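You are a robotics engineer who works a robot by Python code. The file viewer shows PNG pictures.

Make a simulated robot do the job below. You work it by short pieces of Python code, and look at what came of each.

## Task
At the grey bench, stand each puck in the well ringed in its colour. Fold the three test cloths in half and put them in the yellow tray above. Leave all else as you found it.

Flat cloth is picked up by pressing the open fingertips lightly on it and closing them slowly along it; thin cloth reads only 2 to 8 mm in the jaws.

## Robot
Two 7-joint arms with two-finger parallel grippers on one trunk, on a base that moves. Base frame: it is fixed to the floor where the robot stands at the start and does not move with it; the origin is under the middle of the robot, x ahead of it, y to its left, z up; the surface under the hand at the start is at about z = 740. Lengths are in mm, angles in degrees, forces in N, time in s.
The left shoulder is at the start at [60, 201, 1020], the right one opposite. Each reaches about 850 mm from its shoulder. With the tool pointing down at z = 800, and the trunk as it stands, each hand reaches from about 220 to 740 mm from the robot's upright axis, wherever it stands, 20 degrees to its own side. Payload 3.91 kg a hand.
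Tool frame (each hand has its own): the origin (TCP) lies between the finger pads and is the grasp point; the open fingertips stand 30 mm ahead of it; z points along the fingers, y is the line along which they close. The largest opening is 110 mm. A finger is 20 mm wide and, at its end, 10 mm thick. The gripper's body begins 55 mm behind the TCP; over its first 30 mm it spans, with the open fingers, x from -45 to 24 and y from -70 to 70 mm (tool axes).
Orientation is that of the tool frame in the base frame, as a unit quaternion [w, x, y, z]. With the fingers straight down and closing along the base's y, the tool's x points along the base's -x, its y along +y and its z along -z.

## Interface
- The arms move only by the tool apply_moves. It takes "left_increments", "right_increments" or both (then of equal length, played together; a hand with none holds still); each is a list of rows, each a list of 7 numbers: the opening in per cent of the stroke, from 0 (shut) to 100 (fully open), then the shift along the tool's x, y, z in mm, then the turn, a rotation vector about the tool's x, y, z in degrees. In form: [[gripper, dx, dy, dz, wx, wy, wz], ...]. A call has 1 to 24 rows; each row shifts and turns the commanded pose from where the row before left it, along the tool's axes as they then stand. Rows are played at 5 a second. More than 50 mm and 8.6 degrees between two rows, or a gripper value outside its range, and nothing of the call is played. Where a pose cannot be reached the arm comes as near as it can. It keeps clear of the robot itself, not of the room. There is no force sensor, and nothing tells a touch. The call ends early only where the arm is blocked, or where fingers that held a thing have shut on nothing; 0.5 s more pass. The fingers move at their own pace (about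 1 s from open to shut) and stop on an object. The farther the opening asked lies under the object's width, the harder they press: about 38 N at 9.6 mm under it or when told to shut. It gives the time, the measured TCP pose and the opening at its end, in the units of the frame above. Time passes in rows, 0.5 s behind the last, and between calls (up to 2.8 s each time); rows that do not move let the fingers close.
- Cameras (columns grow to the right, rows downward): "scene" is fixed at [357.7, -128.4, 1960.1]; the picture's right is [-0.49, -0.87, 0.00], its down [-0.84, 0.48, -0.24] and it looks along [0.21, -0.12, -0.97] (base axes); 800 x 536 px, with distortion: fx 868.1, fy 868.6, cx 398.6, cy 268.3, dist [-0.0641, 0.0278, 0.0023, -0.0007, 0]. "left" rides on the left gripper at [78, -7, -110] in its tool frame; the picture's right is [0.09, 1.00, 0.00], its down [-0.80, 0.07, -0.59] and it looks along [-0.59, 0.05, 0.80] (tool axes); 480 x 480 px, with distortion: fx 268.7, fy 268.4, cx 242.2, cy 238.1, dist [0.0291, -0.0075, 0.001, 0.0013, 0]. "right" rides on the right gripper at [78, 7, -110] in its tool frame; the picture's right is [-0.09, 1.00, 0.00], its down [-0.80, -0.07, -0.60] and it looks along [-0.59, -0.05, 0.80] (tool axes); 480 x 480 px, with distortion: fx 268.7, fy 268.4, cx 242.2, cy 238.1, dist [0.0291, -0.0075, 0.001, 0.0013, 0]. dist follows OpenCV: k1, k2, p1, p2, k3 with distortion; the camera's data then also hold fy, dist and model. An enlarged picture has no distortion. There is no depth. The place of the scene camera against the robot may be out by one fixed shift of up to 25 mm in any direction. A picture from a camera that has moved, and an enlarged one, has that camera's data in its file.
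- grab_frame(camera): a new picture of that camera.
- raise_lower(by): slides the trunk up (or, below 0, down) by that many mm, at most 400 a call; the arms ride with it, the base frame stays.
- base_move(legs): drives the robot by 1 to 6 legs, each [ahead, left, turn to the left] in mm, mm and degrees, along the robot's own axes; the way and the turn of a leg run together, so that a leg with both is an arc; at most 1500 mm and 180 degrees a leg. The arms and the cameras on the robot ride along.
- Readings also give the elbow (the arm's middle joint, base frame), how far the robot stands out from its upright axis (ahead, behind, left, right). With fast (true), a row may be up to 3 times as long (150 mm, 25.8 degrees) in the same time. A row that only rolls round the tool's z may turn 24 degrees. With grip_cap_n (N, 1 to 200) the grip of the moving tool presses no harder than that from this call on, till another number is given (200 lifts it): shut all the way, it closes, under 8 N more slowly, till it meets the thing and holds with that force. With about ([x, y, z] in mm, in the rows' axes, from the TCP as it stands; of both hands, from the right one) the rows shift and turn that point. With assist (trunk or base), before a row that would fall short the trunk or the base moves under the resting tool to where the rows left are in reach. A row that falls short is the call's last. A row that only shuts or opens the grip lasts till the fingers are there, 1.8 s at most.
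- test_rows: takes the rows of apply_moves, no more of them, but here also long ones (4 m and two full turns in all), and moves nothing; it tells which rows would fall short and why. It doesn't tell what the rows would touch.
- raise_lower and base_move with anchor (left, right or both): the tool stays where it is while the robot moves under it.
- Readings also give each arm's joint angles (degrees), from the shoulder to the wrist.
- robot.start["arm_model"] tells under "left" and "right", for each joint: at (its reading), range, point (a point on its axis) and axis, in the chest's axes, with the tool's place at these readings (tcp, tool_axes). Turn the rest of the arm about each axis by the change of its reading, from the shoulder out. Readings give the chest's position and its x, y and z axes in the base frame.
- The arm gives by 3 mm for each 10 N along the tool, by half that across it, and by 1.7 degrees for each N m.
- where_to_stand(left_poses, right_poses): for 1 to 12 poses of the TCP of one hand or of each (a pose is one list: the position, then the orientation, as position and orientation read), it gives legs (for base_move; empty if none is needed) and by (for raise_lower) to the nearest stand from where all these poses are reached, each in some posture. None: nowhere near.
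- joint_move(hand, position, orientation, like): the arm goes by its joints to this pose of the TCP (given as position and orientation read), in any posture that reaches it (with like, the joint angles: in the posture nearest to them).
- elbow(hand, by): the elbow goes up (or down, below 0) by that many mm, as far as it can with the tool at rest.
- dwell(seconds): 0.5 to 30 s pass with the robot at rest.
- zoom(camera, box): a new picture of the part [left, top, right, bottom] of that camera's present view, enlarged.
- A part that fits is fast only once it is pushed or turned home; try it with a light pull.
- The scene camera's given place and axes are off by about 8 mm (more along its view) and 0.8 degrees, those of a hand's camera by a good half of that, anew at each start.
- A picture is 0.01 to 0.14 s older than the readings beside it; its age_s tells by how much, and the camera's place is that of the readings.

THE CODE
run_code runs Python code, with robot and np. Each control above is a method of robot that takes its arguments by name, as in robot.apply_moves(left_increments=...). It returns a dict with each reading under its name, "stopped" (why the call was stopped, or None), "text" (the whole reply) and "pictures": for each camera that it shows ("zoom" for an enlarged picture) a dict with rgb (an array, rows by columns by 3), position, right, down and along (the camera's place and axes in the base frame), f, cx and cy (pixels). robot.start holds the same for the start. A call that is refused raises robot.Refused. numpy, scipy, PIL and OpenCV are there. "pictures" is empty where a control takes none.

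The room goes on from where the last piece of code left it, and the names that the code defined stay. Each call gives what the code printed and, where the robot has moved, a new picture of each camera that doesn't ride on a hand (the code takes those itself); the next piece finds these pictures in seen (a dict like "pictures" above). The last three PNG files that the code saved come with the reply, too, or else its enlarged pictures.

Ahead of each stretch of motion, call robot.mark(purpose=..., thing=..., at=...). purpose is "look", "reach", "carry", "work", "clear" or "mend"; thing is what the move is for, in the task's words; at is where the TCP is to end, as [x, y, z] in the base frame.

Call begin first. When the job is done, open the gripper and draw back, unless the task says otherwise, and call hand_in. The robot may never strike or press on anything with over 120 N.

Request:
begin()

```text
The code runs in /workdir/runs/start0.
t: 0.0
left_position: [513.1, 30.1, 952.3]
left_orientation: [0.0, 0.0, 1.0, 0.001]
left_gripper_width: 110.2
left_joint angles: [-27.9, 44.3, -5.1, 79.0, -16.2, 66.0, 31.7]
left_elbow: [269.0, 181.0, 1285.0]
right_position: [342.3, -383.8, 884.4]
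right_orientation: [-0.002, 0.0, 1.0, 0.001]
right_gripper_width: 110.2
right_joint angles: [25.3, 13.3, -2.5, 116.7, -25.3, 43.4, -10.2]
right_elbow: [130.0, -345.0, 1318.0]
trunk travel left (down, up): [-464.0, 126.0]
robot x, y, heading: [-2.5, 1.2, -0.0]
stands out: [560.0, 290.0, 300.0, 450.0]
chest position: [1.8, -0.9, 1019.7]
chest axes: [[1.0, 0.0, -0.0018], [0.0, 1.0, 0.0009], [0.0018, -0.0009, 1.0]]
at 0 s; pictures: scene
```

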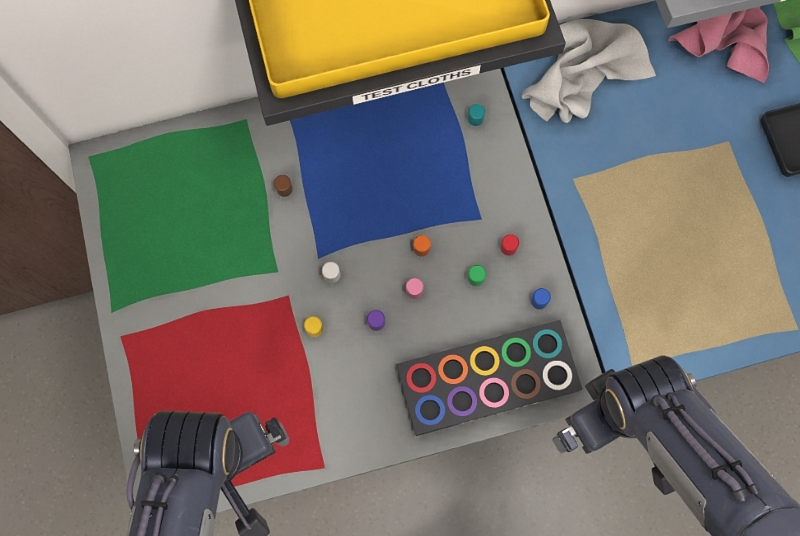

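```python
import numpy as np, cv2, json
from PIL import Image
print(robot.start.keys())
for k,v in robot.start.items():
    if k not in('pictures','text'): print(k, v)
p=robot.start['pictures']['scene']
print({k:v for k,v in p.items() if k!='rgb'})
print([m for m in dir(robot) if not m.startswith('_')])
L=robot.grab_frame(camera='left'); R=robot.grab_frame(camera='right')
print(L['text'])
for n,d in (('left',L),('right',R)):
    q=d['pictures'][n]
    print({k:v for k,v in q.items() if k!='rgb'})
    Image.fromarray(q['rgb']).resize((960,960),Image.LANCZOS).save(n+'0.png')
Image.fromarray(p['rgb']).resize((1600,1072),Image.LANCZOS).save('scene0.png')
```

```text
dict_keys(['stopped', 'text', 't', 'left_position', 'left_orientation', 'left_gripper_width', 'left_joint angles', 'left_elbow', 'right_position', 'right_orientation', 'right_gripper_width', 'right_joint angles', 'right_elbow', 'trunk travel left (down, up)', 'robot x, y, heading', 'stands out', 'chest position', 'chest axes', 'pictures', 'arm_model'])
stopped None
t 0.0
left_position [513.1, 30.1, 952.3]
left_orientation [0.0, 0.0, 1.0, 0.001]
left_gripper_width 110.2
left_joint angles [-27.9, 44.3, -5.1, 79.0, -16.2, 66.0, 31.7]
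left_elbow [269.0, 181.0, 1285.0]
right_position [342.3, -383.8, 884.4]
right_orientation [-0.002, 0.0, 1.0, 0.001]
right_gripper_width 110.2
right_joint angles [25.3, 13.3, -2.5, 116.7, -25.3, 43.4, -10.2]
right_elbow [130.0, -345.0, 1318.0]
trunk travel left (down, up) [-464.0, 126.0]
robot x, y, heading [-2.5, 1.2, -0.0]
stands out [560.0, 290.0, 300.0, 450.0]
chest position [1.8, -0.9, 1019.7]
chest axes [[1.0, 0.0, -0.0018], [0.0, 1.0, 0.0009], [0.0018, -0.0009, 1.0]]
arm_model {'left': {'at': [-27.85, 44.28, -5.09, 79.02, -16.19, 66.0, 31.74], 'range': [[-129.0, 129.0], [-84.0, 118.0], [-147.0, 147.0], [2.0, 152.0], [-164.0, 164.0], [-115.0, 115.0], [-172.0, 172.0]], 'point': [[58.4, 147.0, -151.0], [58.2, 202.3, 0.2], [120.6, 196.2, 79.8], [266.3, 182.0, 265.7], [344.0, 133.9, 225.3], [509.0, 31.9, 139.6], [509.2, 31.9, 69.6]], 'axis': [[-0.0017, 0.3437, 0.9391], [0.4678, 0.8303, -0.3031], [-0.6158, 0.0602, -0.7856], [0.4097, 0.8762, -0.254], [-0.778, 0.481, 0.4042], [0.5262, 0.8503, 0.0011], [-0.0028, 0.0005, 1.0]], 'slides': [False, False, False, False, False, False, False], 'tcp': [509.6, 31.8, -65.4], 'tool_axes': [[-1.0, 0.0002, -0.0028], [0.0002, 1.0, -0.0005], [0.0028, -0.0005, -1.0]]}, 'right': {'at': [25.31, 13.27, -2.53, 116.69, -25.34, 43.36, -10.15], 'range': [[-129.0, 129.0], [-84.0, 118.0], [-147.0, 147.0], [2.0, 152.0], [-164.0, 164.0], [-115.0, 115.0], [-172.0, 172.0]], 'point': [[58.4, -145.4, -150.7], [58.2, -200.5, 0.5], [79.0, -243.6, 89.9], [127.8, -344.2, 298.4], [195.3, -356.3, 225.9], [338.9, -382.1, 71.8], [338.9, -382.1, 1.8]], 'axis': [[0.0017, 0.3421, -0.9397], [0.4269, 0.8495, 0.31], [0.206, -0.4252, 0.8814], [0.4655, 0.8348, 0.2939], [0.6766, -0.1215, -0.7263], [0.1764, 0.9843, -0.0003], [0.001, -0.0005, -1.0]], 'slides': [False, False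, False, False, False, False, False], 'tcp': [339.1, -382.2, -133.2], 'tool_axes': [[-1.0, 0.0001, -0.001], [0.0001, 1.0, -0.0005], [0.001, -0.0005, -1.0]]}}
{'position': array([ 357.7, -128.4, 1960.1]), 'right': array([-0.4944, -0.8692,  0.    ]), 'down': array([-0.8438,  0.48  , -0.2401]), 'along': array([ 0.2087, -0.1187, -0.9707]), 'f': 868.1, 'cx': 398.6, 'cy': 268.3, 'fy': 868.6, 'dist': array([-0.0641,  0.0278,  0.0023, -0.0007,  0.    ]), 'model': 'radial', 'age_s': 0.036}
['Refused', 'start']
taken
{'position': array([ 435.7,   22.8, 1061.5]), 'right': array([-0.0867,  0.9962,  0.0025]), 'down': array([0.8024, 0.0684, 0.593 ]), 'along': array([ 0.5906,  0.0534, -0.8052]), 'f': 268.7, 'cx': 242.2, 'cy': 238.1, 'fy': 268.4, 'dist': array([ 0.0291, -0.0075,  0.001 ,  0.0013,  0.    ]), 'model': 'radial', 'age_s': 0.032}
{'position': array([ 265.1, -377.4,  994.4]), 'right': array([0.0894, 0.996 , 0.0019]), 'down': array([ 0.8033, -0.0732,  0.5912]), 'along': array([ 0.589 , -0.0514, -0.8065]), 'f': 268.7, 'cx': 242.2, 'cy': 238.1, 'fy': 268.4, 'dist': array([ 0.0291, -0.0075,  0.001 ,  0.0013,  0.    ]), 'model': 'radial', 'age_s': 0.05}
at 0 s; pictures: left0.png, right0.png, scene0.png
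```

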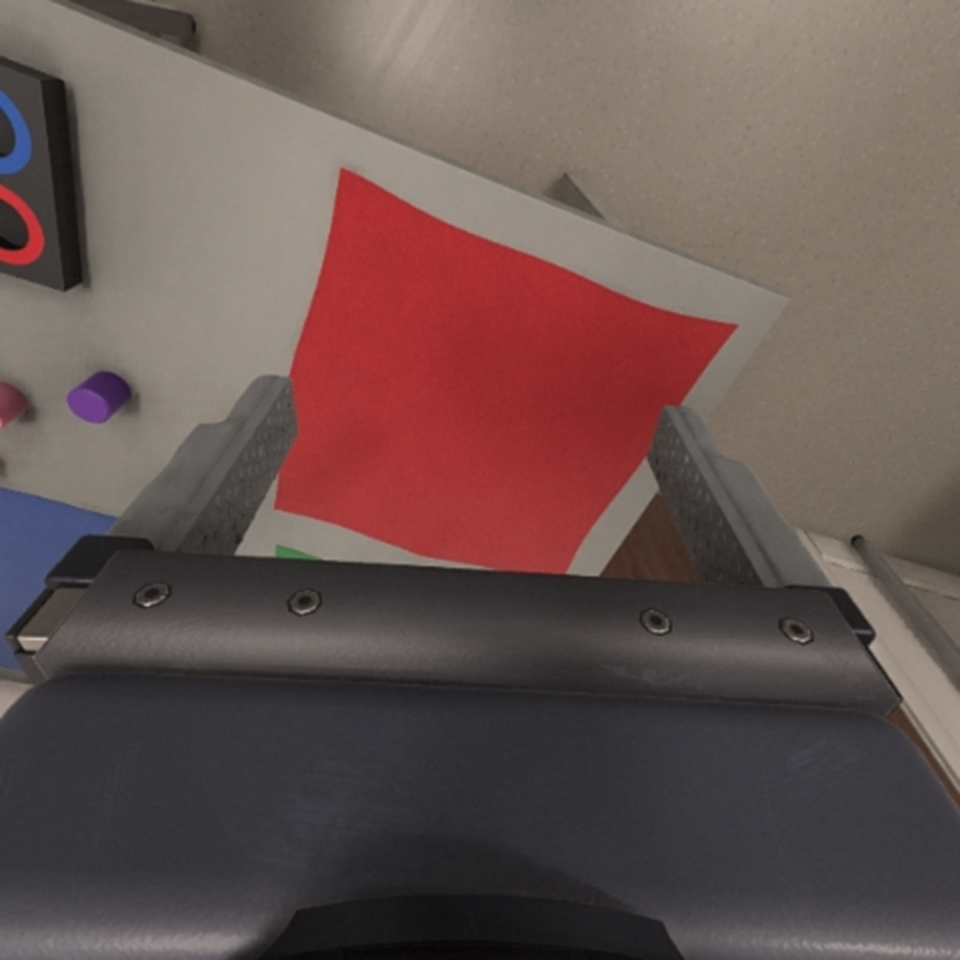

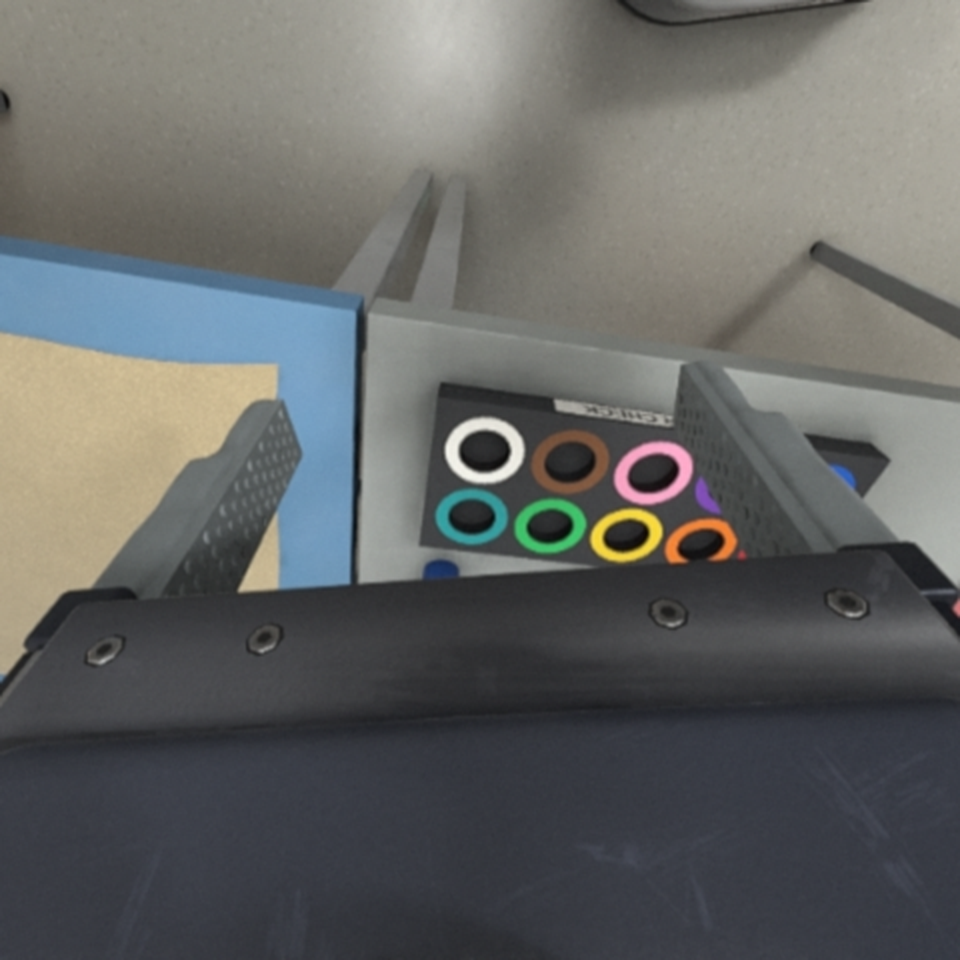

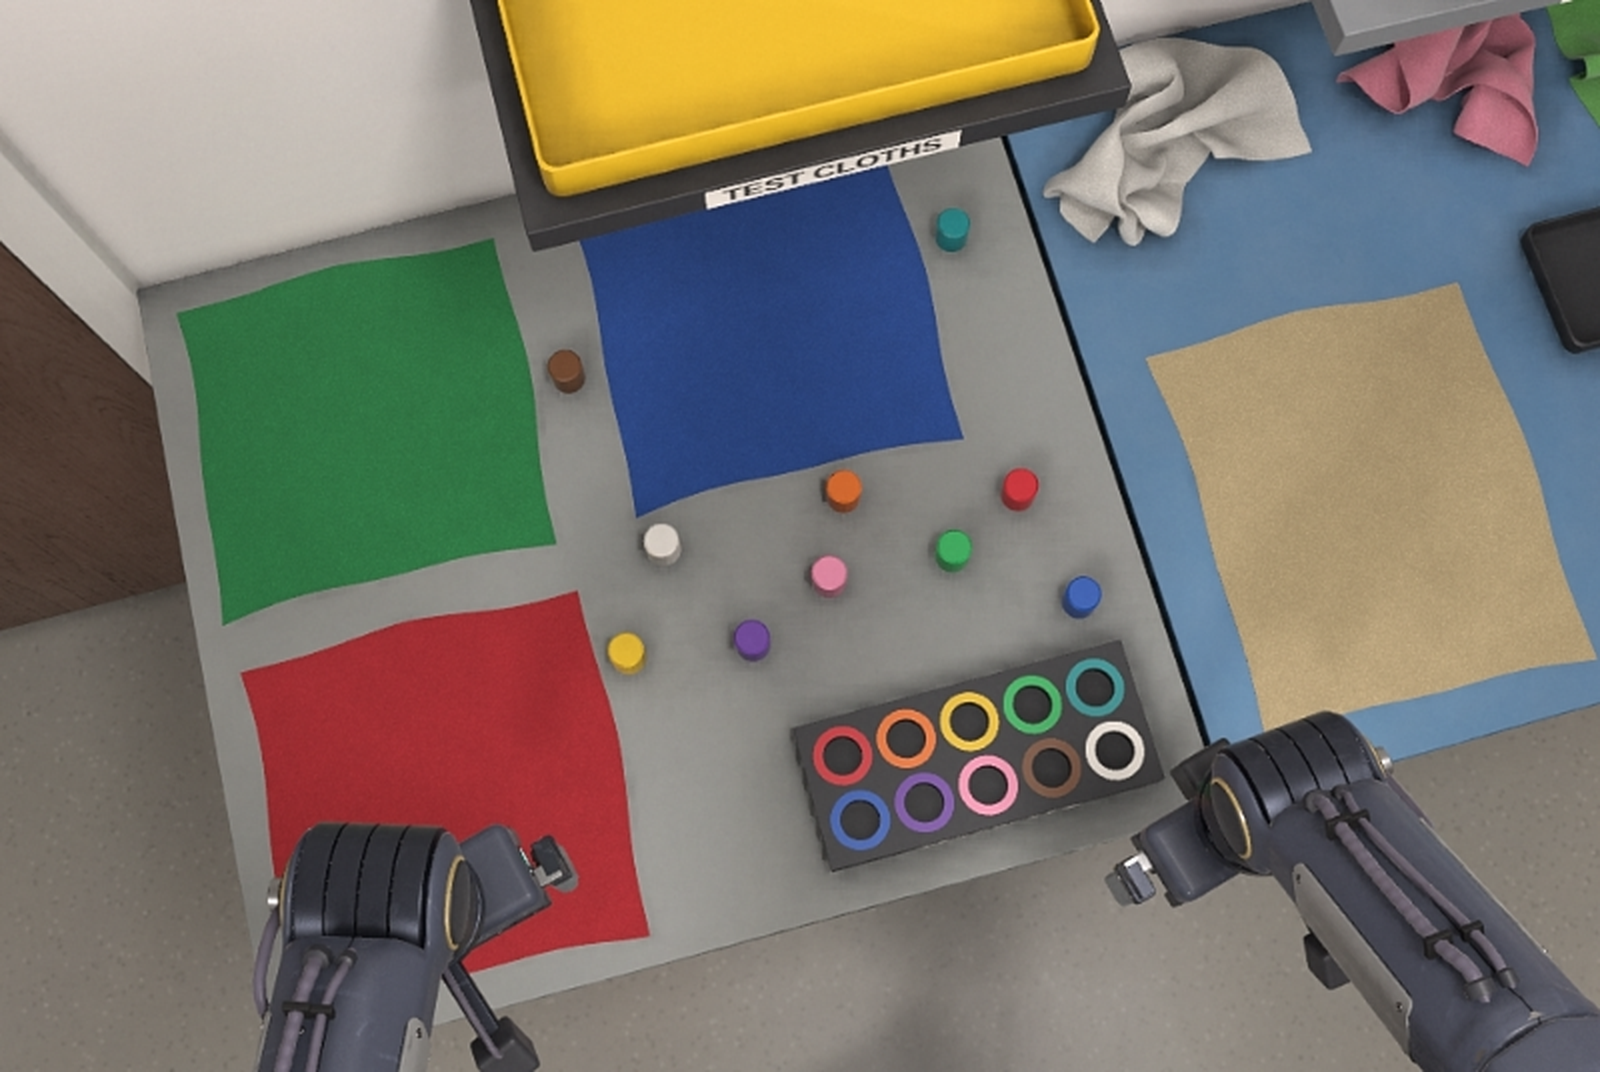

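```python
def K_of(c):
    return np.array([[c['f'],0,c['cx']],[0,c.get('fy',c['f']),c['cy']],[0,0,1.]])
def D_of(c):
    d=c.get('dist',None)
    return np.zeros(5) if d is None else np.array(d,float)
def Rc(c):
    M=np.array([c['right'],c['down'],c['along']],float)
    u,s,vt=np.linalg.svd(M); return u@vt
def ray(c,uv):
    uv=np.array(uv,float).reshape(-1,1,2)
    n=cv2.undistortPointsIter(uv,K_of(c),D_of(c),None,None,(3,50,1e-9)).reshape(-1,2)
    d=np.c_[n,np.ones(len(n))]@Rc(c)
    return d/np.linalg.norm(d,axis=1,keepdims=True)
def onz(c,uv,z):
    d=ray(c,uv); p=np.array(c['position'],float)
    t=(z-p[2])/d[:,2]
    return p+d*t[:,None]
def proj(c,P):
    P=np.array(P,float).reshape(-1,3)
    q=(P-np.array(c['position'],float))@Rc(c).T
    uv,_=cv2.projectPoints(q,np.zeros(3),np.zeros(3),K_of(c),D_of(c))
    return uv.reshape(-1,2)
def tri(obs):
    A=np.zeros((3,3));b=np.zeros(3)
    for c,uv in obs:
        d=ray(c,uv)[0];M=np.eye(3)-np.outer(d,d);A+=M;b+=M@np.array(c['position'])
    P=np.linalg.solve(A,b)
    return P,[np.linalg.norm((np.eye(3)-np.outer(ray(c,uv)[0],ray(c,uv)[0]))@(P-c['position'])) for c,uv in obs]
S0=robot.start['pictures']['scene']; L0=L['pictures']['left']; R0=R['pictures']['right']
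Z={}
for n,box in dict(wells=[385,305,595,445],pucks=[290,215,570,350],tray=[225,0,575,135]).items():
    z=robot.zoom(camera='scene',box=box)['pictures']['zoom']; Z[n]=z
    print(n,z['rgb'].shape,{k:v for k,v in z.items() if k!='rgb'})
    Image.fromarray(z['rgb']).save(n+'.png')
```

```text
wells (538, 800, 3) {'position': array([ 357.7, -128.4, 1960.1]), 'right': array([-0.4944, -0.8692,  0.    ]), 'down': array([-0.8438,  0.48  , -0.2401]), 'along': array([ 0.2087, -0.1187, -0.9707]), 'f': 3290.0, 'cx': 51.5, 'cy': -136.7, 'age_s': 0.036}
pucks (538, 800, 3) {'position': array([ 357.7, -128.4, 1960.1]), 'right': array([-0.4944, -0.8692,  0.    ]), 'down': array([-0.8438,  0.48  , -0.2401]), 'along': array([ 0.2087, -0.1187, -0.9707]), 'f': 2474.3, 'cx': 309.8, 'cy': 228.4, 'age_s': 0.036}
tray (538, 800, 3) {'position': array([ 357.7, -128.4, 1960.1]), 'right': array([-0.4944, -0.8692,  0.    ]), 'down': array([-0.8438,  0.48  , -0.2401]), 'along': array([ 0.2087, -0.1187, -0.9707]), 'f': 1964.6, 'cx': 396.4, 'cy': 627.7, 'age_s': 0.036}
at 0 s; pictures: wells.png, pucks.png, tray.png
```

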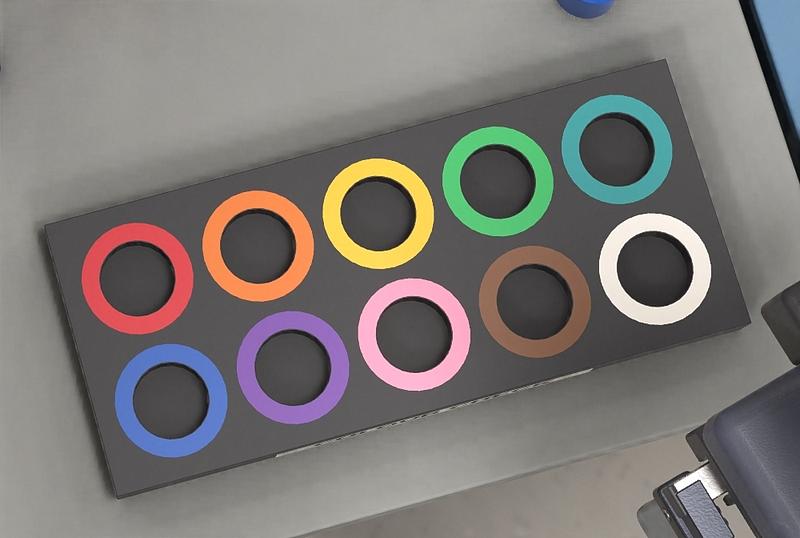

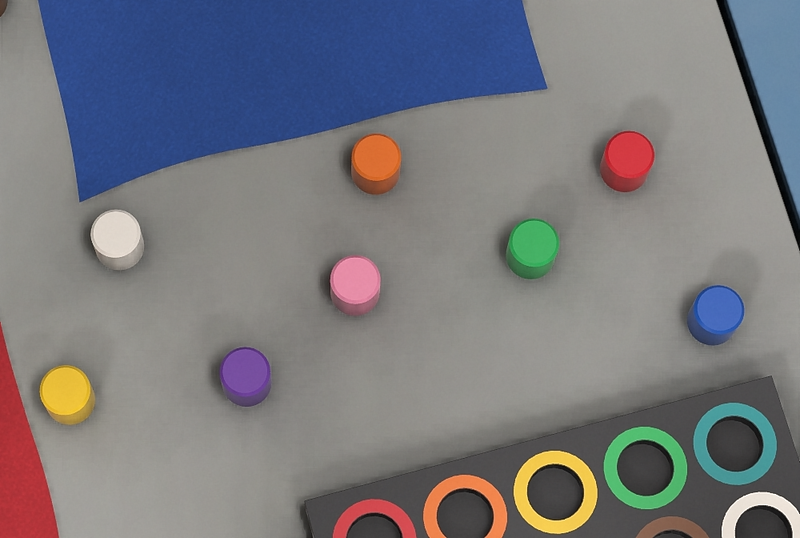

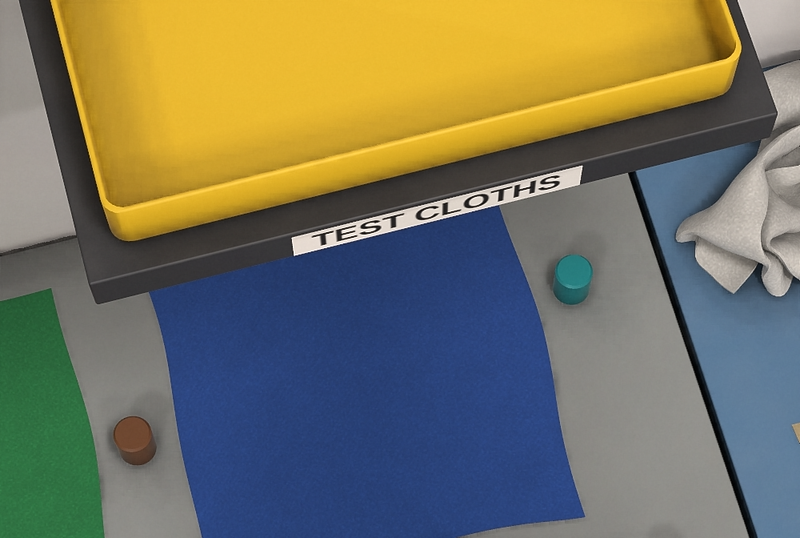

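```python
np.set_printoptions(precision=1,suppress=True,linewidth=150)
def s2(u,v): return ((u+0.5)/2-0.5,(v+0.5)/2-0.5)
print('red corners tri')
for a,b in (((649,936),(342,168)),((578,591),(275,507))):
    print(tri([(S0,s2(*a)),(L0,s2(*b))]))
print('wells tri')
for a,b in (((655,269),(484,451)),((535,301),(570,461)),((414,334),(654,472)),((617,149),(472,516)),((498,181),(550,526)),((378,213),(627,535))):
    print(tri([(Z['wells'],a),(R0,s2(*b))]))
print('purple top',tri([(Z['pucks'],(245,371)),(L0,s2(90,402))]))
pts=dict(benchFL=(138,290),benchL=(240,920),benchF1=(500,1003),benchF2=(1140,838),benchR1=(1003,140),benchR2=(1200,740),benchBack=(512,195),
 g1=(178,313),g2=(494,239),g3=(556,544),g4=(222,625),r1=(242,673),r2=(578,591),r3=(649,936),b3=(963,438),b4=(637,517),b1=(581,241),b2=(889,170))
for k,v in pts.items(): print(k,onz(S0,s2(*v),740)[0])
print('red L',onz(L0,[s2(342,168),s2(738,324),s2(275,507)],740))
print('bench L',onz(L0,[s2(789,299),s2(100,25)],740))
print('bench R',onz(R0,[s2(368,314),s2(955,400)],740))
pk=dict(brown=(565,365),teal=(953,222),white=(661,540),orange=(843,487),red=(1021,485),pink=(829,573),green=(954,547),blue=(1083,592),yellow=(626,650),purple=(752,636))
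for k,v in pk.items(): print(k,onz(S0,s2(*v),770)[0])
```

```text
red corners tri
(array([448.4, -44.9, 781.3]), [np.float64(26.2074099057371), np.float64(26.20740990573704)])
(array([ 662. , -107.3,  786.7]), [np.float64(16.801370523064566), np.float64(16.801370523064474)])
wells tri
(array([ 374.8, -382.3,  824.9]), [np.float64(5.405499271830497), np.float64(5.40549927183055)])
(array([ 388.6, -345.7,  812.1]), [np.float64(8.892708613287924), np.float64(8.892708613287803)])
(array([ 402.6, -306.2,  801.7]), [np.float64(11.513640752439532), np.float64(11.513640752439608)])
(array([ 416.5, -393.3,  814.1]), [np.float64(3.177880360055447), np.float64(3.177880360055407)])
(array([ 429.6, -355.7,  807.1]), [np.float64(6.725780546518767), np.float64(6.725780546518627)])
(array([ 443.3, -316.2,  799.4]), [np.float64(9.302066231405714), np.float64(9.302066231405538)])
purple top (array([ 583.5, -198.1,  785.9]), [np.float64(22.538113217868403), np.float64(22.538113217868577)])
benchFL [1035.4   61.5  740. ]
benchL [574.1 192.2 740. ]
benchF1 [436.3  60.4 740. ]
benchF2 [ 314.6 -378.3  740. ]
benchR1 [ 816.1 -571.5  740. ]
benchR2 [ 351.4 -451.8  740. ]
benchBack [ 962.4 -221.   740. ]
g1 [1003.    42.5  740. ]
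g2 [ 936.8 -192.5  740. ]
g3 [ 702.1 -123.   740. ]
g4 [768.5 114.4 740. ]
r1 [729.6 116.6 740. ]
r2 [ 663.5 -120.6  740. ]
r3 [425.5 -49.5 740. ]
b3 [ 625.2 -420.3  740. ]
b4 [ 690.8 -183.6  740. ]
b1 [ 902.4 -249.2  740. ]
b2 [ 837.5 -481.9  740. ]
red L [[ 479.4  -47.1  740. ]
 [ 542.8  187.9  740. ]
 [ 714.1 -114.8  740. ]]
bench L [[ 525.7  212.1  740. ]
 [ 433.  -151.7  740. ]]
bench R [[ 349.4 -440.8  740. ]
 [ 423.3 -144.7  740. ]]
brown [ 808.8 -190.8  770. ]
teal [ 765.9 -493.2  770. ]
white [ 659.5 -189.   770. ]
orange [ 629.5 -320.1  770. ]
red [ 568.2 -431.1  770. ]
pink [ 580.1 -280.2  770. ]
green [ 552.8 -366.2  770. ]
blue [ 480.1 -428.4  770. ]
yellow [ 602.4 -130.2  770. ]
purple [ 567.7 -211.2  770. ]
at 0 s; pictures: none, as the robot has not moved
```

```python
for n,(cam,box) in dict(Rw=('right',[200,160,460,310]),Lw=('left',[0,0,130,230]),Lc=('left',[120,60,410,300])).items():
    z=robot.zoom(camera=cam,box=box)['pictures']['zoom']; Z[n]=z
    print(n,z['rgb'].shape,{k:v for k,v in z.items() if k!='rgb'})
    Image.fromarray(z['rgb']).resize((z['rgb'].shape[1]*2,z['rgb'].shape[0]*2),Image.LANCZOS).save(n+'.png')
```

```text
Rw (480, 480, 3) {'position': array([ 265.1, -377.4,  994.4]), 'right': array([0.1, 1. , 0. ]), 'down': array([ 0.8, -0.1,  0.6]), 'along': array([ 0.6, -0.1, -0.8]), 'f': 503.8, 'cx': 79.1, 'cy': 245.8, 'age_s': 0.05}
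Lw (480, 480, 3) {'position': array([ 435.7,   22.8, 1061.5]), 'right': array([-0.1,  1. ,  0. ]), 'down': array([0.8, 0.1, 0.6]), 'along': array([ 0.6,  0.1, -0.8]), 'f': 569.8, 'cx': 509.7, 'cy': 497.1, 'age_s': 0.032}
Lc (480, 480, 3) {'position': array([ 435.7,   22.8, 1061.5]), 'right': array([-0.1,  1. ,  0. ]), 'down': array([0.8, 0.1, 0.6]), 'along': array([ 0.6,  0.1, -0.8]), 'f': 449.0, 'cx': 203.2, 'cy': 335.8, 'age_s': 0.032}
at 0 s; pictures: Rw.png, Lw.png, Lc.png
```

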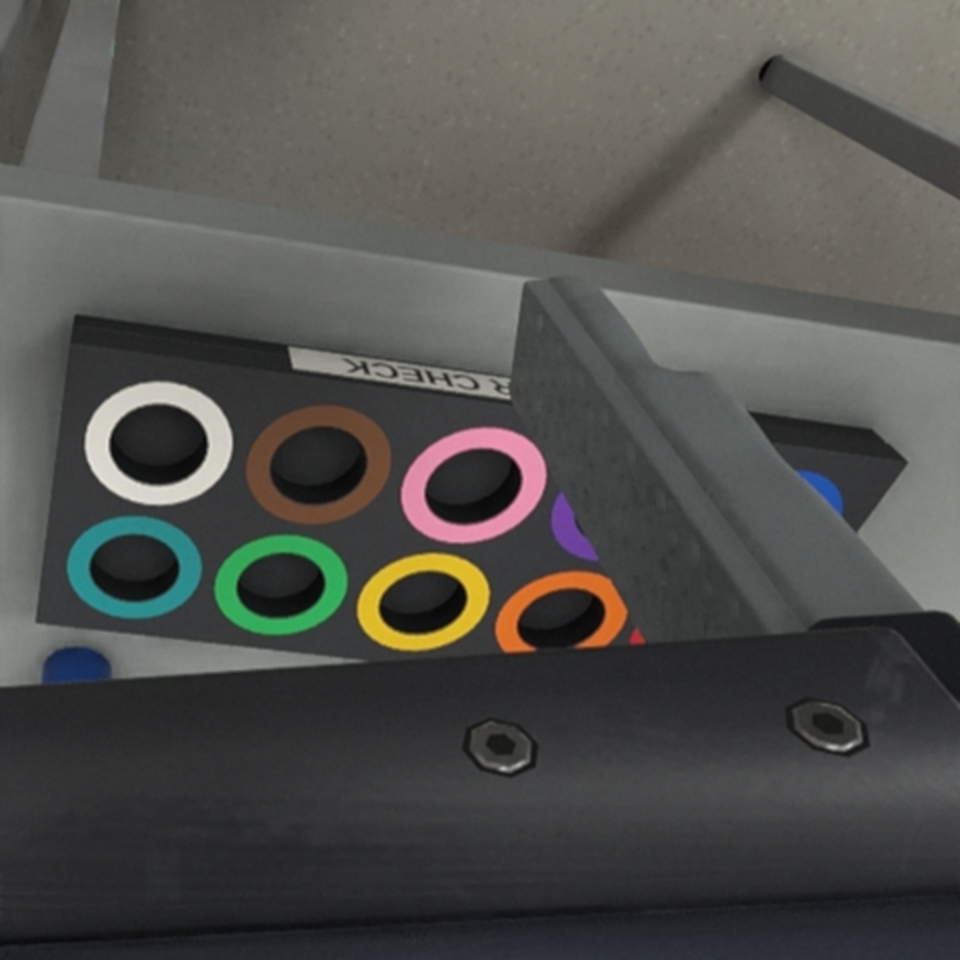

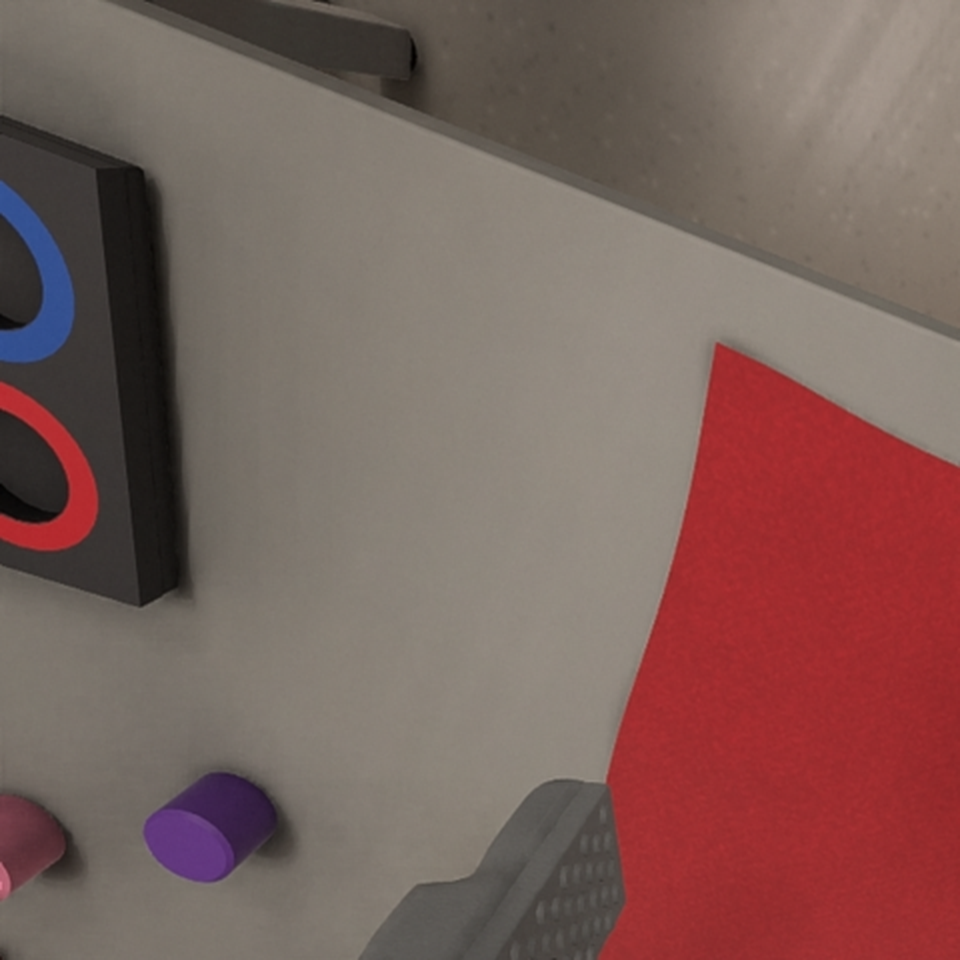

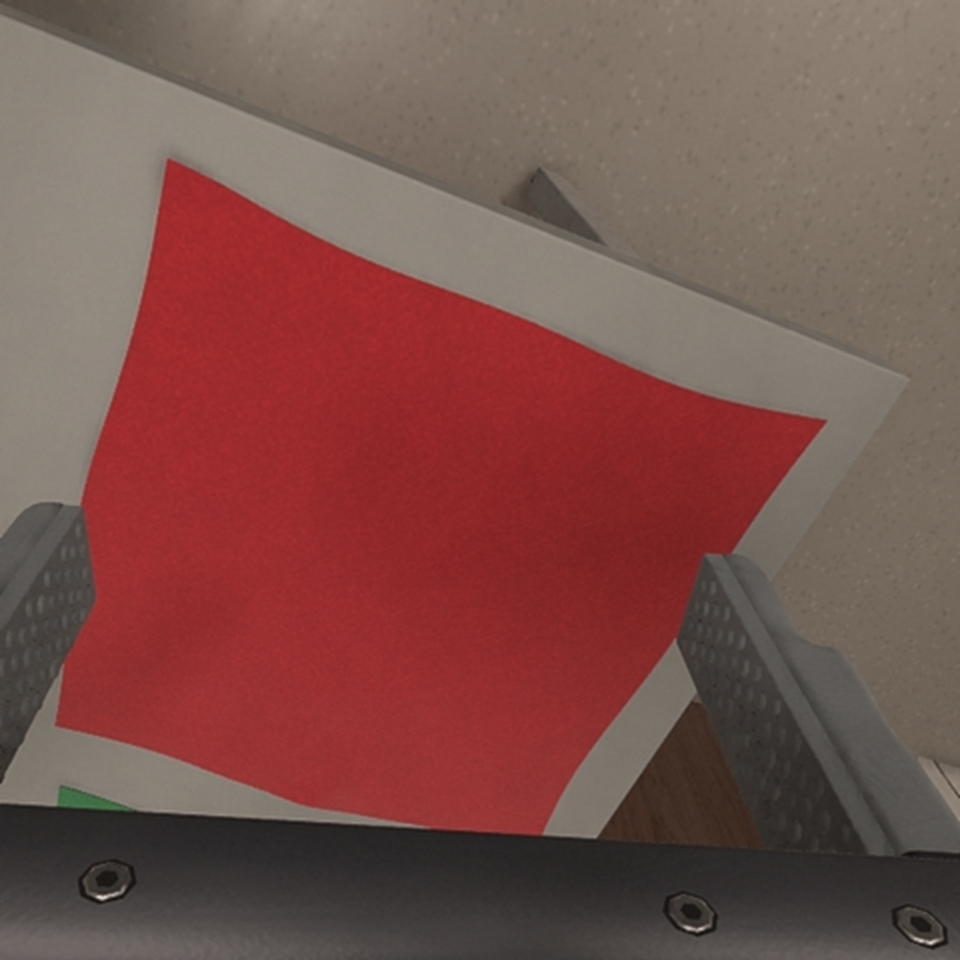

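```python
from scipy.optimize import least_squares
from scipy.ndimage import map_coordinates, gaussian_filter
from scipy.spatial.transform import Rotation as Rot
np.set_printoptions(precision=2,suppress=True,linewidth=160)
def samp(img,uv):
    return np.stack([map_coordinates(img[...,k].astype(float),[uv[...,1],uv[...,0]],order=1,mode='nearest') for k in range(3)],-1)
def fit_ring(c,ctr,z,r0=20.3,w=3.0,it=3,img=None):
    """outer edge of a coloured ring on plane z"""
    img=c['rgb'] if img is None else img
    ctr=np.array(ctr[:2],float);r=r0
    for _ in range(it):
        th=np.linspace(0,2*np.pi,72,endpoint=False);rr=np.linspace(r-w,r+w,61)
        P=np.stack([ctr[0]+np.outer(np.cos(th),rr),ctr[1]+np.outer(np.sin(th),rr),np.full((72,61),z)],-1)
        uv=proj(c,P.reshape(-1,3)).reshape(72,61,2);col=samp(img,uv)
        inn=col[:,:6].mean(1);out=col[:,-6:].mean(1)
        ci=np.median(inn,0);co=np.median(out,0)
        ok=(np.linalg.norm(inn-ci,axis=1)<0.4*np.linalg.norm(ci-co))&(np.linalg.norm(out-co,axis=1)<0.4*np.linalg.norm(ci-co))
        d=(inn-out);a=np.einsum('ijk,ik->ij',col-out[:,None],d)/np.maximum((d*d).sum(1),1)[:,None]
        e=rr[0]+np.clip(a,0,1).mean(1)*(rr[-1]-rr[0])
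        X=ctr+np.c_[np.cos(th),np.sin(th)]*e[:,None];X=X[ok]
        s=least_squares(lambda p:np.linalg.norm(X-p[:2],axis=1)-p[2],[*ctr,r],loss='soft_l1',f_scale=0.2)
        ctr=s.x[:2];r=s.x[2]
    return ctr,r,np.std(s.fun),ok.sum()
wpx=dict(red=(137,278),orange=(258,246),yellow=(378,213),green=(498,181),teal=(617,149),blue=(171,400),purple=(293,367),pink=(414,334),brown=(535,301),white=(655,269))
ringS={}
for k,v in wpx.items():
    c0=onz(Z['wells'],v,756)[0];ctr,r,sd,n=fit_ring(Z['wells'],c0,756);ringS[k]=proj(Z['wells'],[*ctr,756])[0];print(k,ctr,round(r,2),round(sd,2),n)
ringR={}
for k,v in dict(white=(158,441),brown=(319,462),pink=(474,483),teal=(134,566),green=(281,583),yellow=(423,600),orange=(561,617)).items():
    c0=onz(Z['Rw'],s2(*v),756)[0];ctr,r,sd,n=fit_ring(Z['Rw'],c0,756);ringR[k]=proj(Z['Rw'],[*ctr,756])[0];print('R',k,ctr,round(r,2),round(sd,2),n)
print('block R',onz(Z['Rw'],[s2(71,343),s2(907,462),s2(36,622)],756),onz(Z['Rw'],[s2(76,315),s2(873,428)],740))
print('block L',onz(Z['Lw'],[s2(97,168),s2(140,606)],756),onz(Z['Lw'],[s2(143,167),s2(179,584)],740))
print('block S',onz(Z['wells'],[(750,323),(118,497),(666,59),(46,225)],756))
ZP={};tiles=[]
for k,v in pk.items():
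    u,w=s2(*v);z=robot.zoom(camera='scene',box=[int(u-66),int(w-43),int(u+67),int(w+46)])['pictures']['zoom'];ZP[k]=z
    uu=proj(z,onz(S0,(u,w),770))[0].astype(int)
    tiles.append(cv2.resize(z['rgb'][uu[1]-80:uu[1]+100,uu[0]-80:uu[0]+80],None,fx=2,fy=2,interpolation=cv2.INTER_CUBIC))
Image.fromarray(np.vstack([np.hstack(tiles[:5]),np.hstack(tiles[5:])])).save('pk.png')
```

```text
red [ 465.38 -225.63] 20.39 0.05 72
orange [ 453.83 -270.01] 20.38 0.04 72
yellow [ 442.27 -314.4 ] 20.39 0.05 72
green [ 430.71 -358.81] 20.39 0.05 72
teal [ 419.14 -403.23] 20.39 0.06 72
blue [ 421.07 -214.14] 20.41 0.04 72
purple [ 409.5  -258.57] 20.4 0.04 72
pink [ 397.92 -303.01] 20.42 0.05 72
brown [ 386.37 -347.47] 20.39 0.05 72
white [ 374.77 -391.94] 20.43 0.06 72
R white [ 422.89 -391.24] 20.94 0.05 72
R brown [ 434.35 -346.04] 20.79 0.06 72
R pink [ 445.8  -300.94] 20.87 0.04 72
R teal [ 467.92 -402.89] 20.86 0.05 72
R green [ 479.34 -357.71] 20.86 0.05 72
R yellow [ 490.73 -312.62] 20.89 0.05 72
R orange [ 502.03 -267.74] 20.73 0.47 55
block R [[ 388.36 -411.32  756.  ]
 [ 448.03 -177.33  756.  ]
 [ 487.54 -436.82  756.  ]] [[ 388.15 -410.99  740.  ]
 [ 446.58 -178.37  740.  ]]
block L [[ 455.15 -175.45  756.  ]
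 [ 551.88 -200.9   756.  ]] [[ 455.07 -175.33  740.  ]
 [ 550.79 -199.67  740.  ]]
block S [[ 340.71 -411.57  756.  ]
 [ 400.54 -180.29  756.  ]
 [ 438.58 -437.06  756.  ]
 [ 498.7  -206.27  756.  ]]
at 0 s; pictures: pk.png
```

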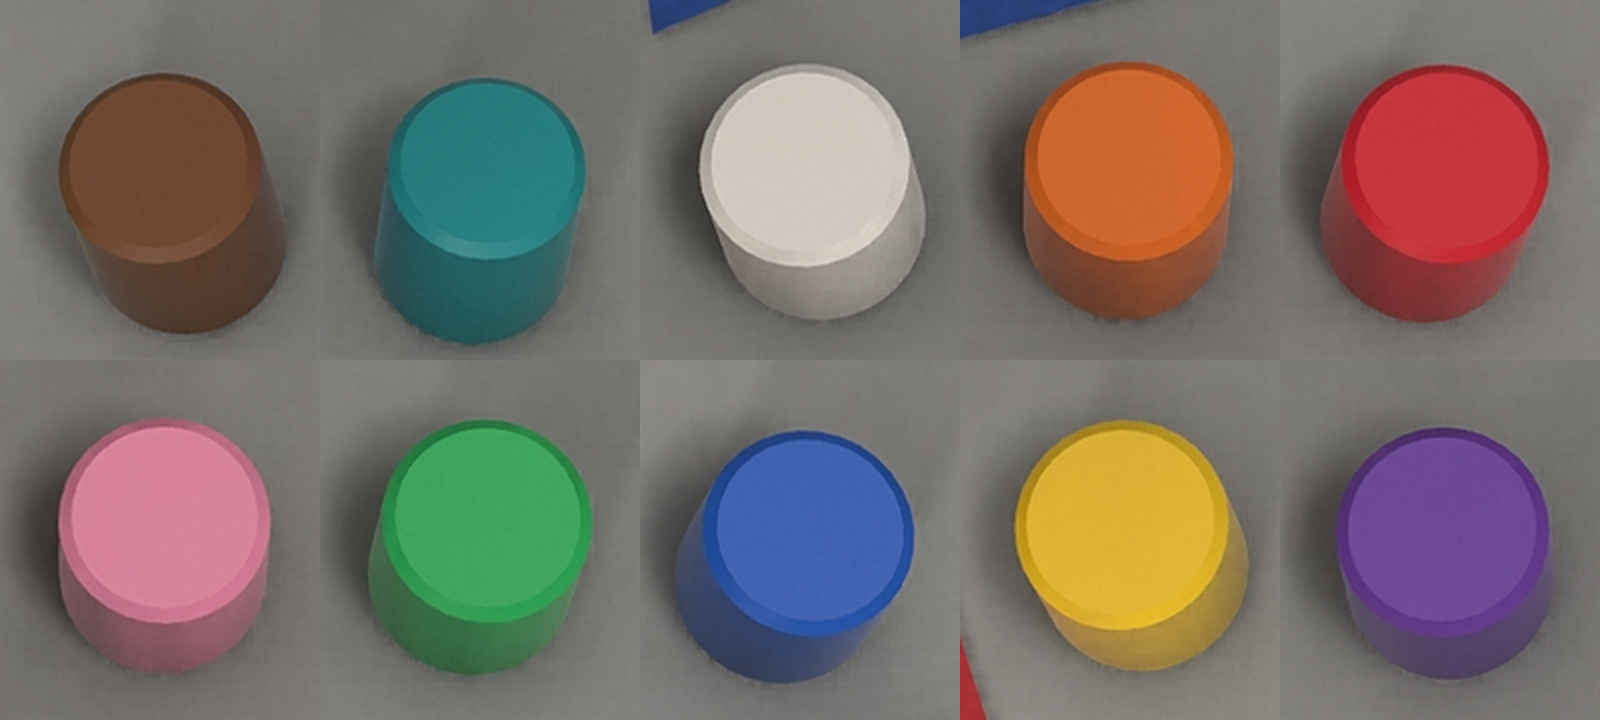

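```python
from scipy.spatial import ConvexHull
def puck_pts(x,y,z0,h,r,ch=1.4,n=120,R=None):
    th=np.linspace(0,2*np.pi,n,endpoint=False);C=np.c_[np.cos(th),np.sin(th)]
    P=np.vstack([np.c_[C*rr,np.full(n,zz)] for rr,zz in((r-ch,0),(r,ch),(r,h-ch),(r-ch,h))])
    if R is not None: P=P@R.T
    return P+[x,y,z0]
def hull_dist(uv,X):
    H=ConvexHull(uv);E=H.equations
    return (X@E[:,:2].T+E[:,2]).max(1)
def sil_edges(c,P,w=6,n=90,img=None,minc=12):
    img=c['rgb'] if img is None else img
    uv=proj(c,P);H=ConvexHull(uv);V=uv[H.vertices];V=np.vstack([V,V[:1]])
    s=np.r_[0,np.cumsum(np.linalg.norm(np.diff(V,axis=0),axis=1))];t=np.linspace(0,s[-1],n,endpoint=False)
    Q=np.c_[np.interp(t,s,V[:,0]),np.interp(t,s,V[:,1])]
    T=np.roll(Q,-1,0)-np.roll(Q,1,0);N=np.c_[T[:,1],-T[:,0]];N/=np.linalg.norm(N,axis=1,keepdims=True)
    if ((Q-Q.mean(0))*N).sum()<0:N=-N
    o=np.linspace(-w,w,49);G=Q[:,None]+N[:,None]*o[None,:,None]
    col=samp(gaussian_filter(img.astype(float),(0.6,0.6,0)),G)
    g=np.linalg.norm(np.gradient(col,axis=1),axis=2);i=g[:,3:-3].argmax(1)+3
    e=np.array([ (o[max(k-3,0):k+4]*g[j,max(k-3,0):k+4]**2).sum()/(g[j,max(k-3,0):k+4]**2).sum() for j,k in enumerate(i)])
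    ok=(np.linalg.norm(col[:,0]-col[:,-1],axis=1)>minc)&(Q[:,0]>w)&(Q[:,1]>w)&(Q[:,0]<img.shape[1]-w)&(Q[:,1]<img.shape[0]-w)
    return (Q+N*e[:,None])[ok]
puckE={}
for k in pk:
    z=ZP[k];c0=onz(S0,s2(*pk[k]),765)[0];p=np.array([c0[0],c0[1],25,12.2])
    for w in (12,6,4):
        X=sil_edges(z,puck_pts(p[0],p[1],740,p[2],p[3]),w)
        s=least_squares(lambda p:hull_dist(proj(z,puck_pts(p[0],p[1],740,p[2],p[3])),X),p,loss='cauchy',f_scale=0.5);p=s.x
    puckE[k]=X;print(k,p,len(X),np.median(abs(s.fun)))
z=Z['Lw'];c0=onz(z,s2(189,845),765)[0];p=np.array([c0[0],c0[1],25,12.2])
for w in (8,5,3):
    X=sil_edges(z,puck_pts(p[0],p[1],740,p[2],p[3]),w)
    s=least_squares(lambda p:hull_dist(proj(z,puck_pts(p[0],p[1],740,p[2],p[3])),X),p,loss='cauchy',f_scale=0.5);p=s.x
purpL=X;print('purple L',p,len(X),np.median(abs(s.fun)))
def pose(d,h):
    q=d[h+'_orientation'];return np.array(d[h+'_position'],float),Rot.from_quat([q[1],q[2],q[3],q[0]]).as_matrix()
ims=[]
for h,boxes in (('left',([95,170,185,260],[300,185,390,275])),('right',([85,180,175,270],[315,165,405,255]))):
    P,Rm=pose(robot.start,h);row=[]
    for i,b in enumerate(boxes):
        z=robot.zoom(camera=h,box=b)['pictures']['zoom'];Z['f'+h+str(i)]=z;im=z['rgb'].copy()
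        sg=-1 if i==0 else 1
        pts=[[x,sg*y,zz] for x in(-10,10) for y in(55.1,65.1) for zz in(30,)]+[[10,sg*55.1,0],[-10,sg*55.1,0]]
        for u in proj(z,P+np.array(pts)@Rm.T): cv2.circle(im,(int(round(u[0])),int(round(u[1]))),3,(255,255,0),-1)
        row.append(im)
    ims.append(np.hstack(row))
Image.fromarray(np.vstack(ims)).save('fing.png')
```

```text
brown [ 809.16 -190.39   28.99   12.28] 90 0.17250530819211463
teal [ 765.52 -494.03   29.11   12.25] 90 0.3068299449844005
white [ 659.38 -189.13   29.63   12.38] 90 0.14613505733881027
orange [ 629.4  -321.36   29.24   12.34] 90 0.3599315340135263
red [ 568.05 -432.03   29.78   12.2 ] 90 0.44621349377415775
pink [ 580.18 -281.     24.79   12.44] 90 0.33940688601376223
green [ 552.53 -367.1    30.99   12.15] 90 0.43507590051262923
blue [ 478.64 -428.95   29.56   12.34] 90 0.45973533510027664
yellow [ 602.33 -129.96   30.48   12.39] 90 0.17285373418644667
purple [ 565.72 -211.11   37.75   11.51] 89 0.4850073747438728
purple L [ 619.21 -205.01   27.6    12.1 ] 90 0.19522215189614656
at 0 s; pictures: fing.png
```

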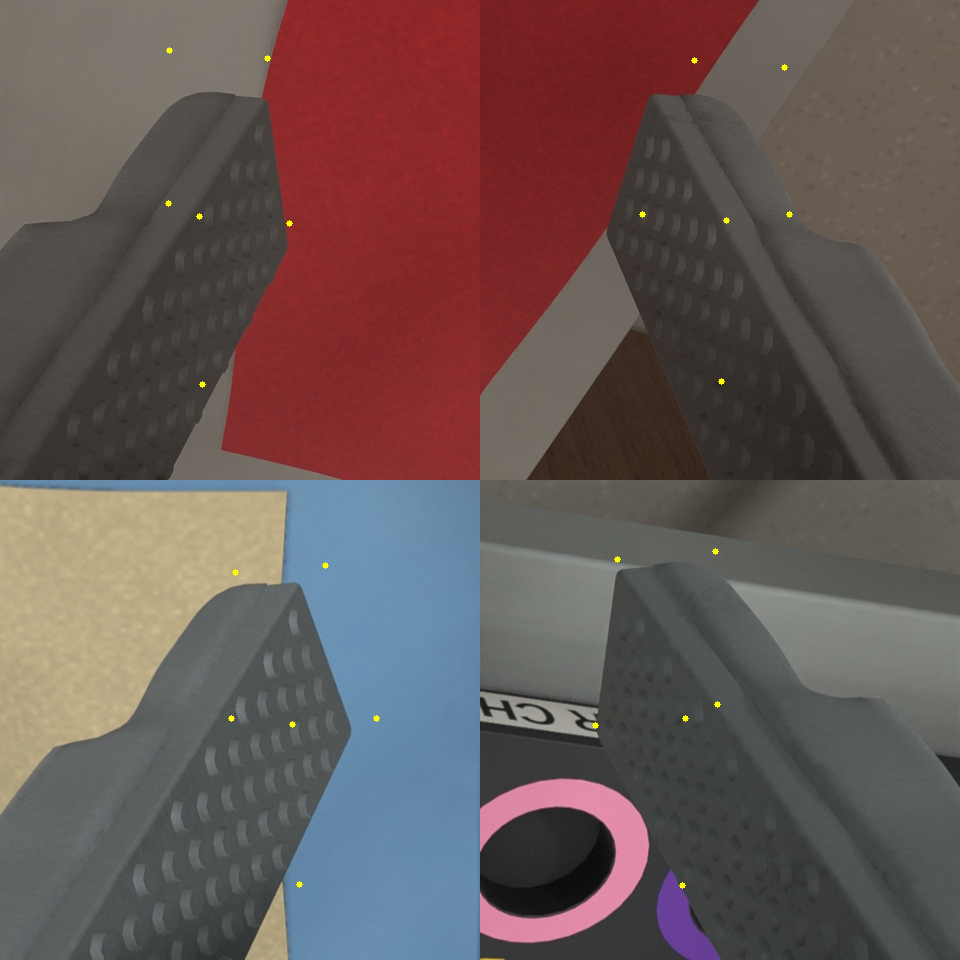

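```python
def corr(c,d):
    R_=Rc(c);R2=Rot.from_rotvec(np.radians(d[3:6])).as_matrix()@R_
    o={k:v for k,v in c.items()};o['position']=np.array(c['position'],float)+R_.T@d[:3]
    o['right'],o['down'],o['along']=R2;return o
WG=dict(red=(1,2),orange=(1,1),yellow=(1,0),green=(1,-1),teal=(1,-2),blue=(0,2),purple=(0,1),pink=(0,0),brown=(0,-1),white=(0,-2))
class BA:
    def __init__(s): s.v={};s.prior={};s.obs=[]
    def add(s,n,val,sig=None):
        s.v[n]=np.array(val,float).ravel()
        if sig is not None:s.prior[n]=(s.v[n].copy(),np.array(sig,float)*np.ones(len(s.v[n])))
    def unpack(s,x):
        o={};i=0
        for n,v in s.v.items():o[n]=x[i:i+len(v)];i+=len(v)
        return o
    def res(s,x):
        v=s.unpack(x);r=[(v[n]-m)/sg for n,(m,sg) in s.prior.items()]
        for n,f in s.obs:r.append(np.ravel(f(v)))
        return np.concatenate(r)
    def solve(s,show=()):
        x=np.concatenate(list(s.v.values()));o=least_squares(s.res,x,loss='soft_l1',f_scale=2.5,x_scale='jac',max_nfev=40)
        s.v=s.unpack(o.x);C=np.linalg.pinv(o.jac.T@o.jac);s.sd=s.unpack(np.sqrt(np.diag(C)));s.cost=o.cost
        for n in show:print(n,s.v[n],'+-',s.sd[n])
    def report(s,th=0):
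        for n,f in s.obs:
            r=np.ravel(f(s.v));q=np.sqrt((r**2).mean())
            if q>th:print('  ',n,round(q,2))
def blk(v,a,b,z=None):
    x,y,th,p=v['blk'];t=np.radians(th)
    return np.array([x+a*np.cos(t)-b*np.sin(t),y+a*np.sin(t)+b*np.cos(t),v['zb'][0]+v['hb'][0] if z is None else z])
def well(v,k):
    i,j=WG[k];p=v['blk'][3];return blk(v,(i-0.5)*p,j*p)
ba=BA()
ba.add('scene',np.zeros(6),[16,16,18,.55,.55,.55]);ba.add('left',np.zeros(6),[2.6,2.6,3.5,.33,.33,.33]);ba.add('right',np.zeros(6),[2.6,2.6,3.5,.33,.33,.33])
ba.add('zb',[740],6);ba.add('hb',[16],6);ba.add('blk',[468,-306,-14.5,46]);ba.add('blksz',[50.5,120],5);ba.add('hr',[28,12.2],[5,1]);ba.add('pad',[9,30,55.1],[1,0.7,0.3])
def ptobs(name,cam,c,uv,fn,sig):
    uv=np.array(uv,float);ba.obs.append((name,lambda v:(proj(corr(c,v[cam]),fn(v))[0]-uv)/sig))
for k in WG: ptobs('ringS'+k,'scene',Z['wells'],ringS[k],lambda v,k=k:well(v,k),0.3)
for k in ringR:
    if k!='orange':ptobs('ringR'+k,'right',Z['Rw'],ringR[k],lambda v,k=k:well(v,k),0.3)
def bc(a,b,bot=False): return lambda v:blk(v,a*v['blksz'][0],b*v['blksz'][1],v['zb'][0] if bot else None)
for uv,ab in (((750,323),(-1,-1)),((118,497),(-1,1)),((666,59),(1,-1)),((46,225),(1,1))): ptobs('bS','scene',Z['wells'],uv,bc(*ab),1.2)
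for uv,ab in (((71,343),(-1,-1)),((907,462),(-1,1)),((36,622),(1,-1)),((76,315),(-1,-1,True)),((873,428),(-1,1,True))): ptobs('bR','right',Z['Rw'],s2(*uv),bc(*ab),0.9)
for uv,ab in (((97,168),(-1,1)),((140,606),(1,1)),((143,167),(-1,1,True)),((179,584),(1,1,True))): ptobs('bL','left',Z['Lw'],s2(*uv),bc(*ab),0.9)
for n,xy,a,b in (('r3',(479,-47),(649,936),(167,158)),('r2',(714,-115),(578,591),(55,725)),('g3',(754,-118),(556,544),(61,785))):
    ba.add(n,xy);f=lambda v,n=n:np.r_[v[n],v['zb'][0]+1.5]
    ptobs(n+'S','scene',S0,s2(*a),f,0.5);ptobs(n+'L','left',Z['Lc'],s2(*b),f,0.6)
for h,i,near,far in (('left',0,(267,99),(288,245)),('left',1,(172,96),(127,235)),('right',0,(300,105),(351,252)),('right',1,(139,91),(118,252))):
    P,Rm=pose(robot.start,h);sg=-1 if i==0 else 1
    for uv,sx in((near,1),(far,-1)):
        ptobs('pad'+h,h,Z['f'+h+str(i)],uv,lambda v,P=P,Rm=Rm,sx=sx,sg=sg:P+Rm@np.array([sx*v['pad'][0],sg*v['pad'][2],v['pad'][1]]),3.0)
def silobs(name,cam,c,X,k,sig):
    X=X[::3]
    ba.obs.append((name,lambda v:hull_dist(proj(corr(c,v[cam]),puck_pts(*v['p_'+k],v['zb'][0],*v['hr'],n=48)),X)/sig))
for k in pk:
    z=ZP[k];c0=onz(S0,s2(*pk[k]),767)[0];p=c0[:2]
    for w in (6,3.5,2.5):
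        X=sil_edges(z,puck_pts(p[0],p[1],740,28.5,12.3),w)
        s=least_squares(lambda p:hull_dist(proj(z,puck_pts(p[0],p[1],740,28.5,12.3)),X),p,loss='cauchy',f_scale=0.5);p=s.x
    X=X[abs(s.fun)<1.0];print(k,p,len(X))
    ba.add('p_'+k,p+[52,3]);silobs('silS'+k,'scene',z,X,k,1.2)
silobs('silL','left',Z['Lw'],purpL,'purple',0.8)
ba.solve(show=list(ba.v));ba.report(1.0);print(ba.cost)
```

```text
brown [ 809.23 -190.39] 80
teal [ 765.67 -494.15] 73
white [ 659.38 -189.14] 63
orange [ 629.35 -321.39] 59
red [ 568.23 -432.23] 60
pink [ 580.06 -280.88] 52
green [ 552.99 -367.41] 61
blue [ 478.76 -429.26] 55
yellow [ 602.24 -129.92] 56
purple [ 567.22 -210.92] 55
scene [-18.29 -14.09   3.59  -1.19   0.36  -0.02] +- [3.27 5.79 2.46 0.28 0.15 0.12]
left [ 2.85 -2.01 -6.43 -0.16  0.18 -0.06] +- [0.61 0.7  1.08 0.19 0.18 0.09]
right [ 1.   -2.24  4.23  0.13 -0.06 -0.25] +- [0.52 0.67 1.02 0.19 0.16 0.11]
zb [737.33] +- [1.47]
hb [17.26] +- [0.48]
blk [ 467.65 -306.48  -14.53   46.05] +- [0.78 0.35 0.12 0.11]
blksz [ 50.84 119.66] +- [0.18 0.32]
hr [28.23 12.43] +- [0.27 0.05]
pad [ 9.44 29.83 55.11] +- [0.14 0.68 0.29]
r3 [472.99 -47.3 ] +- [0.89 0.54]
r2 [ 712.97 -117.3 ] +- [1.58 0.78]
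g3 [ 751.98 -119.88] +- [1.72 0.83]
p_brown [ 861.47 -187.82] +- [1.84 0.92]
p_teal [ 817.95 -495.12] +- [1.68 1.27]
p_white [ 709.21 -186.59] +- [1.39 0.66]
p_orange [ 679.2  -319.97] +- [1.25 0.66]
p_red [ 617.3  -431.52] +- [1.09 0.72]
p_pink [ 629.25 -279.05] +- [1.14 0.54]
p_green [ 601.73 -366.1 ] +- [1.04 0.58]
p_blue [ 526.9  -428.11] +- [0.9  0.58]
p_yellow [ 651.37 -126.97] +- [1.29 0.62]
p_purple [ 615.79 -208.48] +- [1.12 0.52]
   bS 1.11
   bL 1.08
24.571514898660276
at 0 s; pictures: none, as the robot has not moved
```

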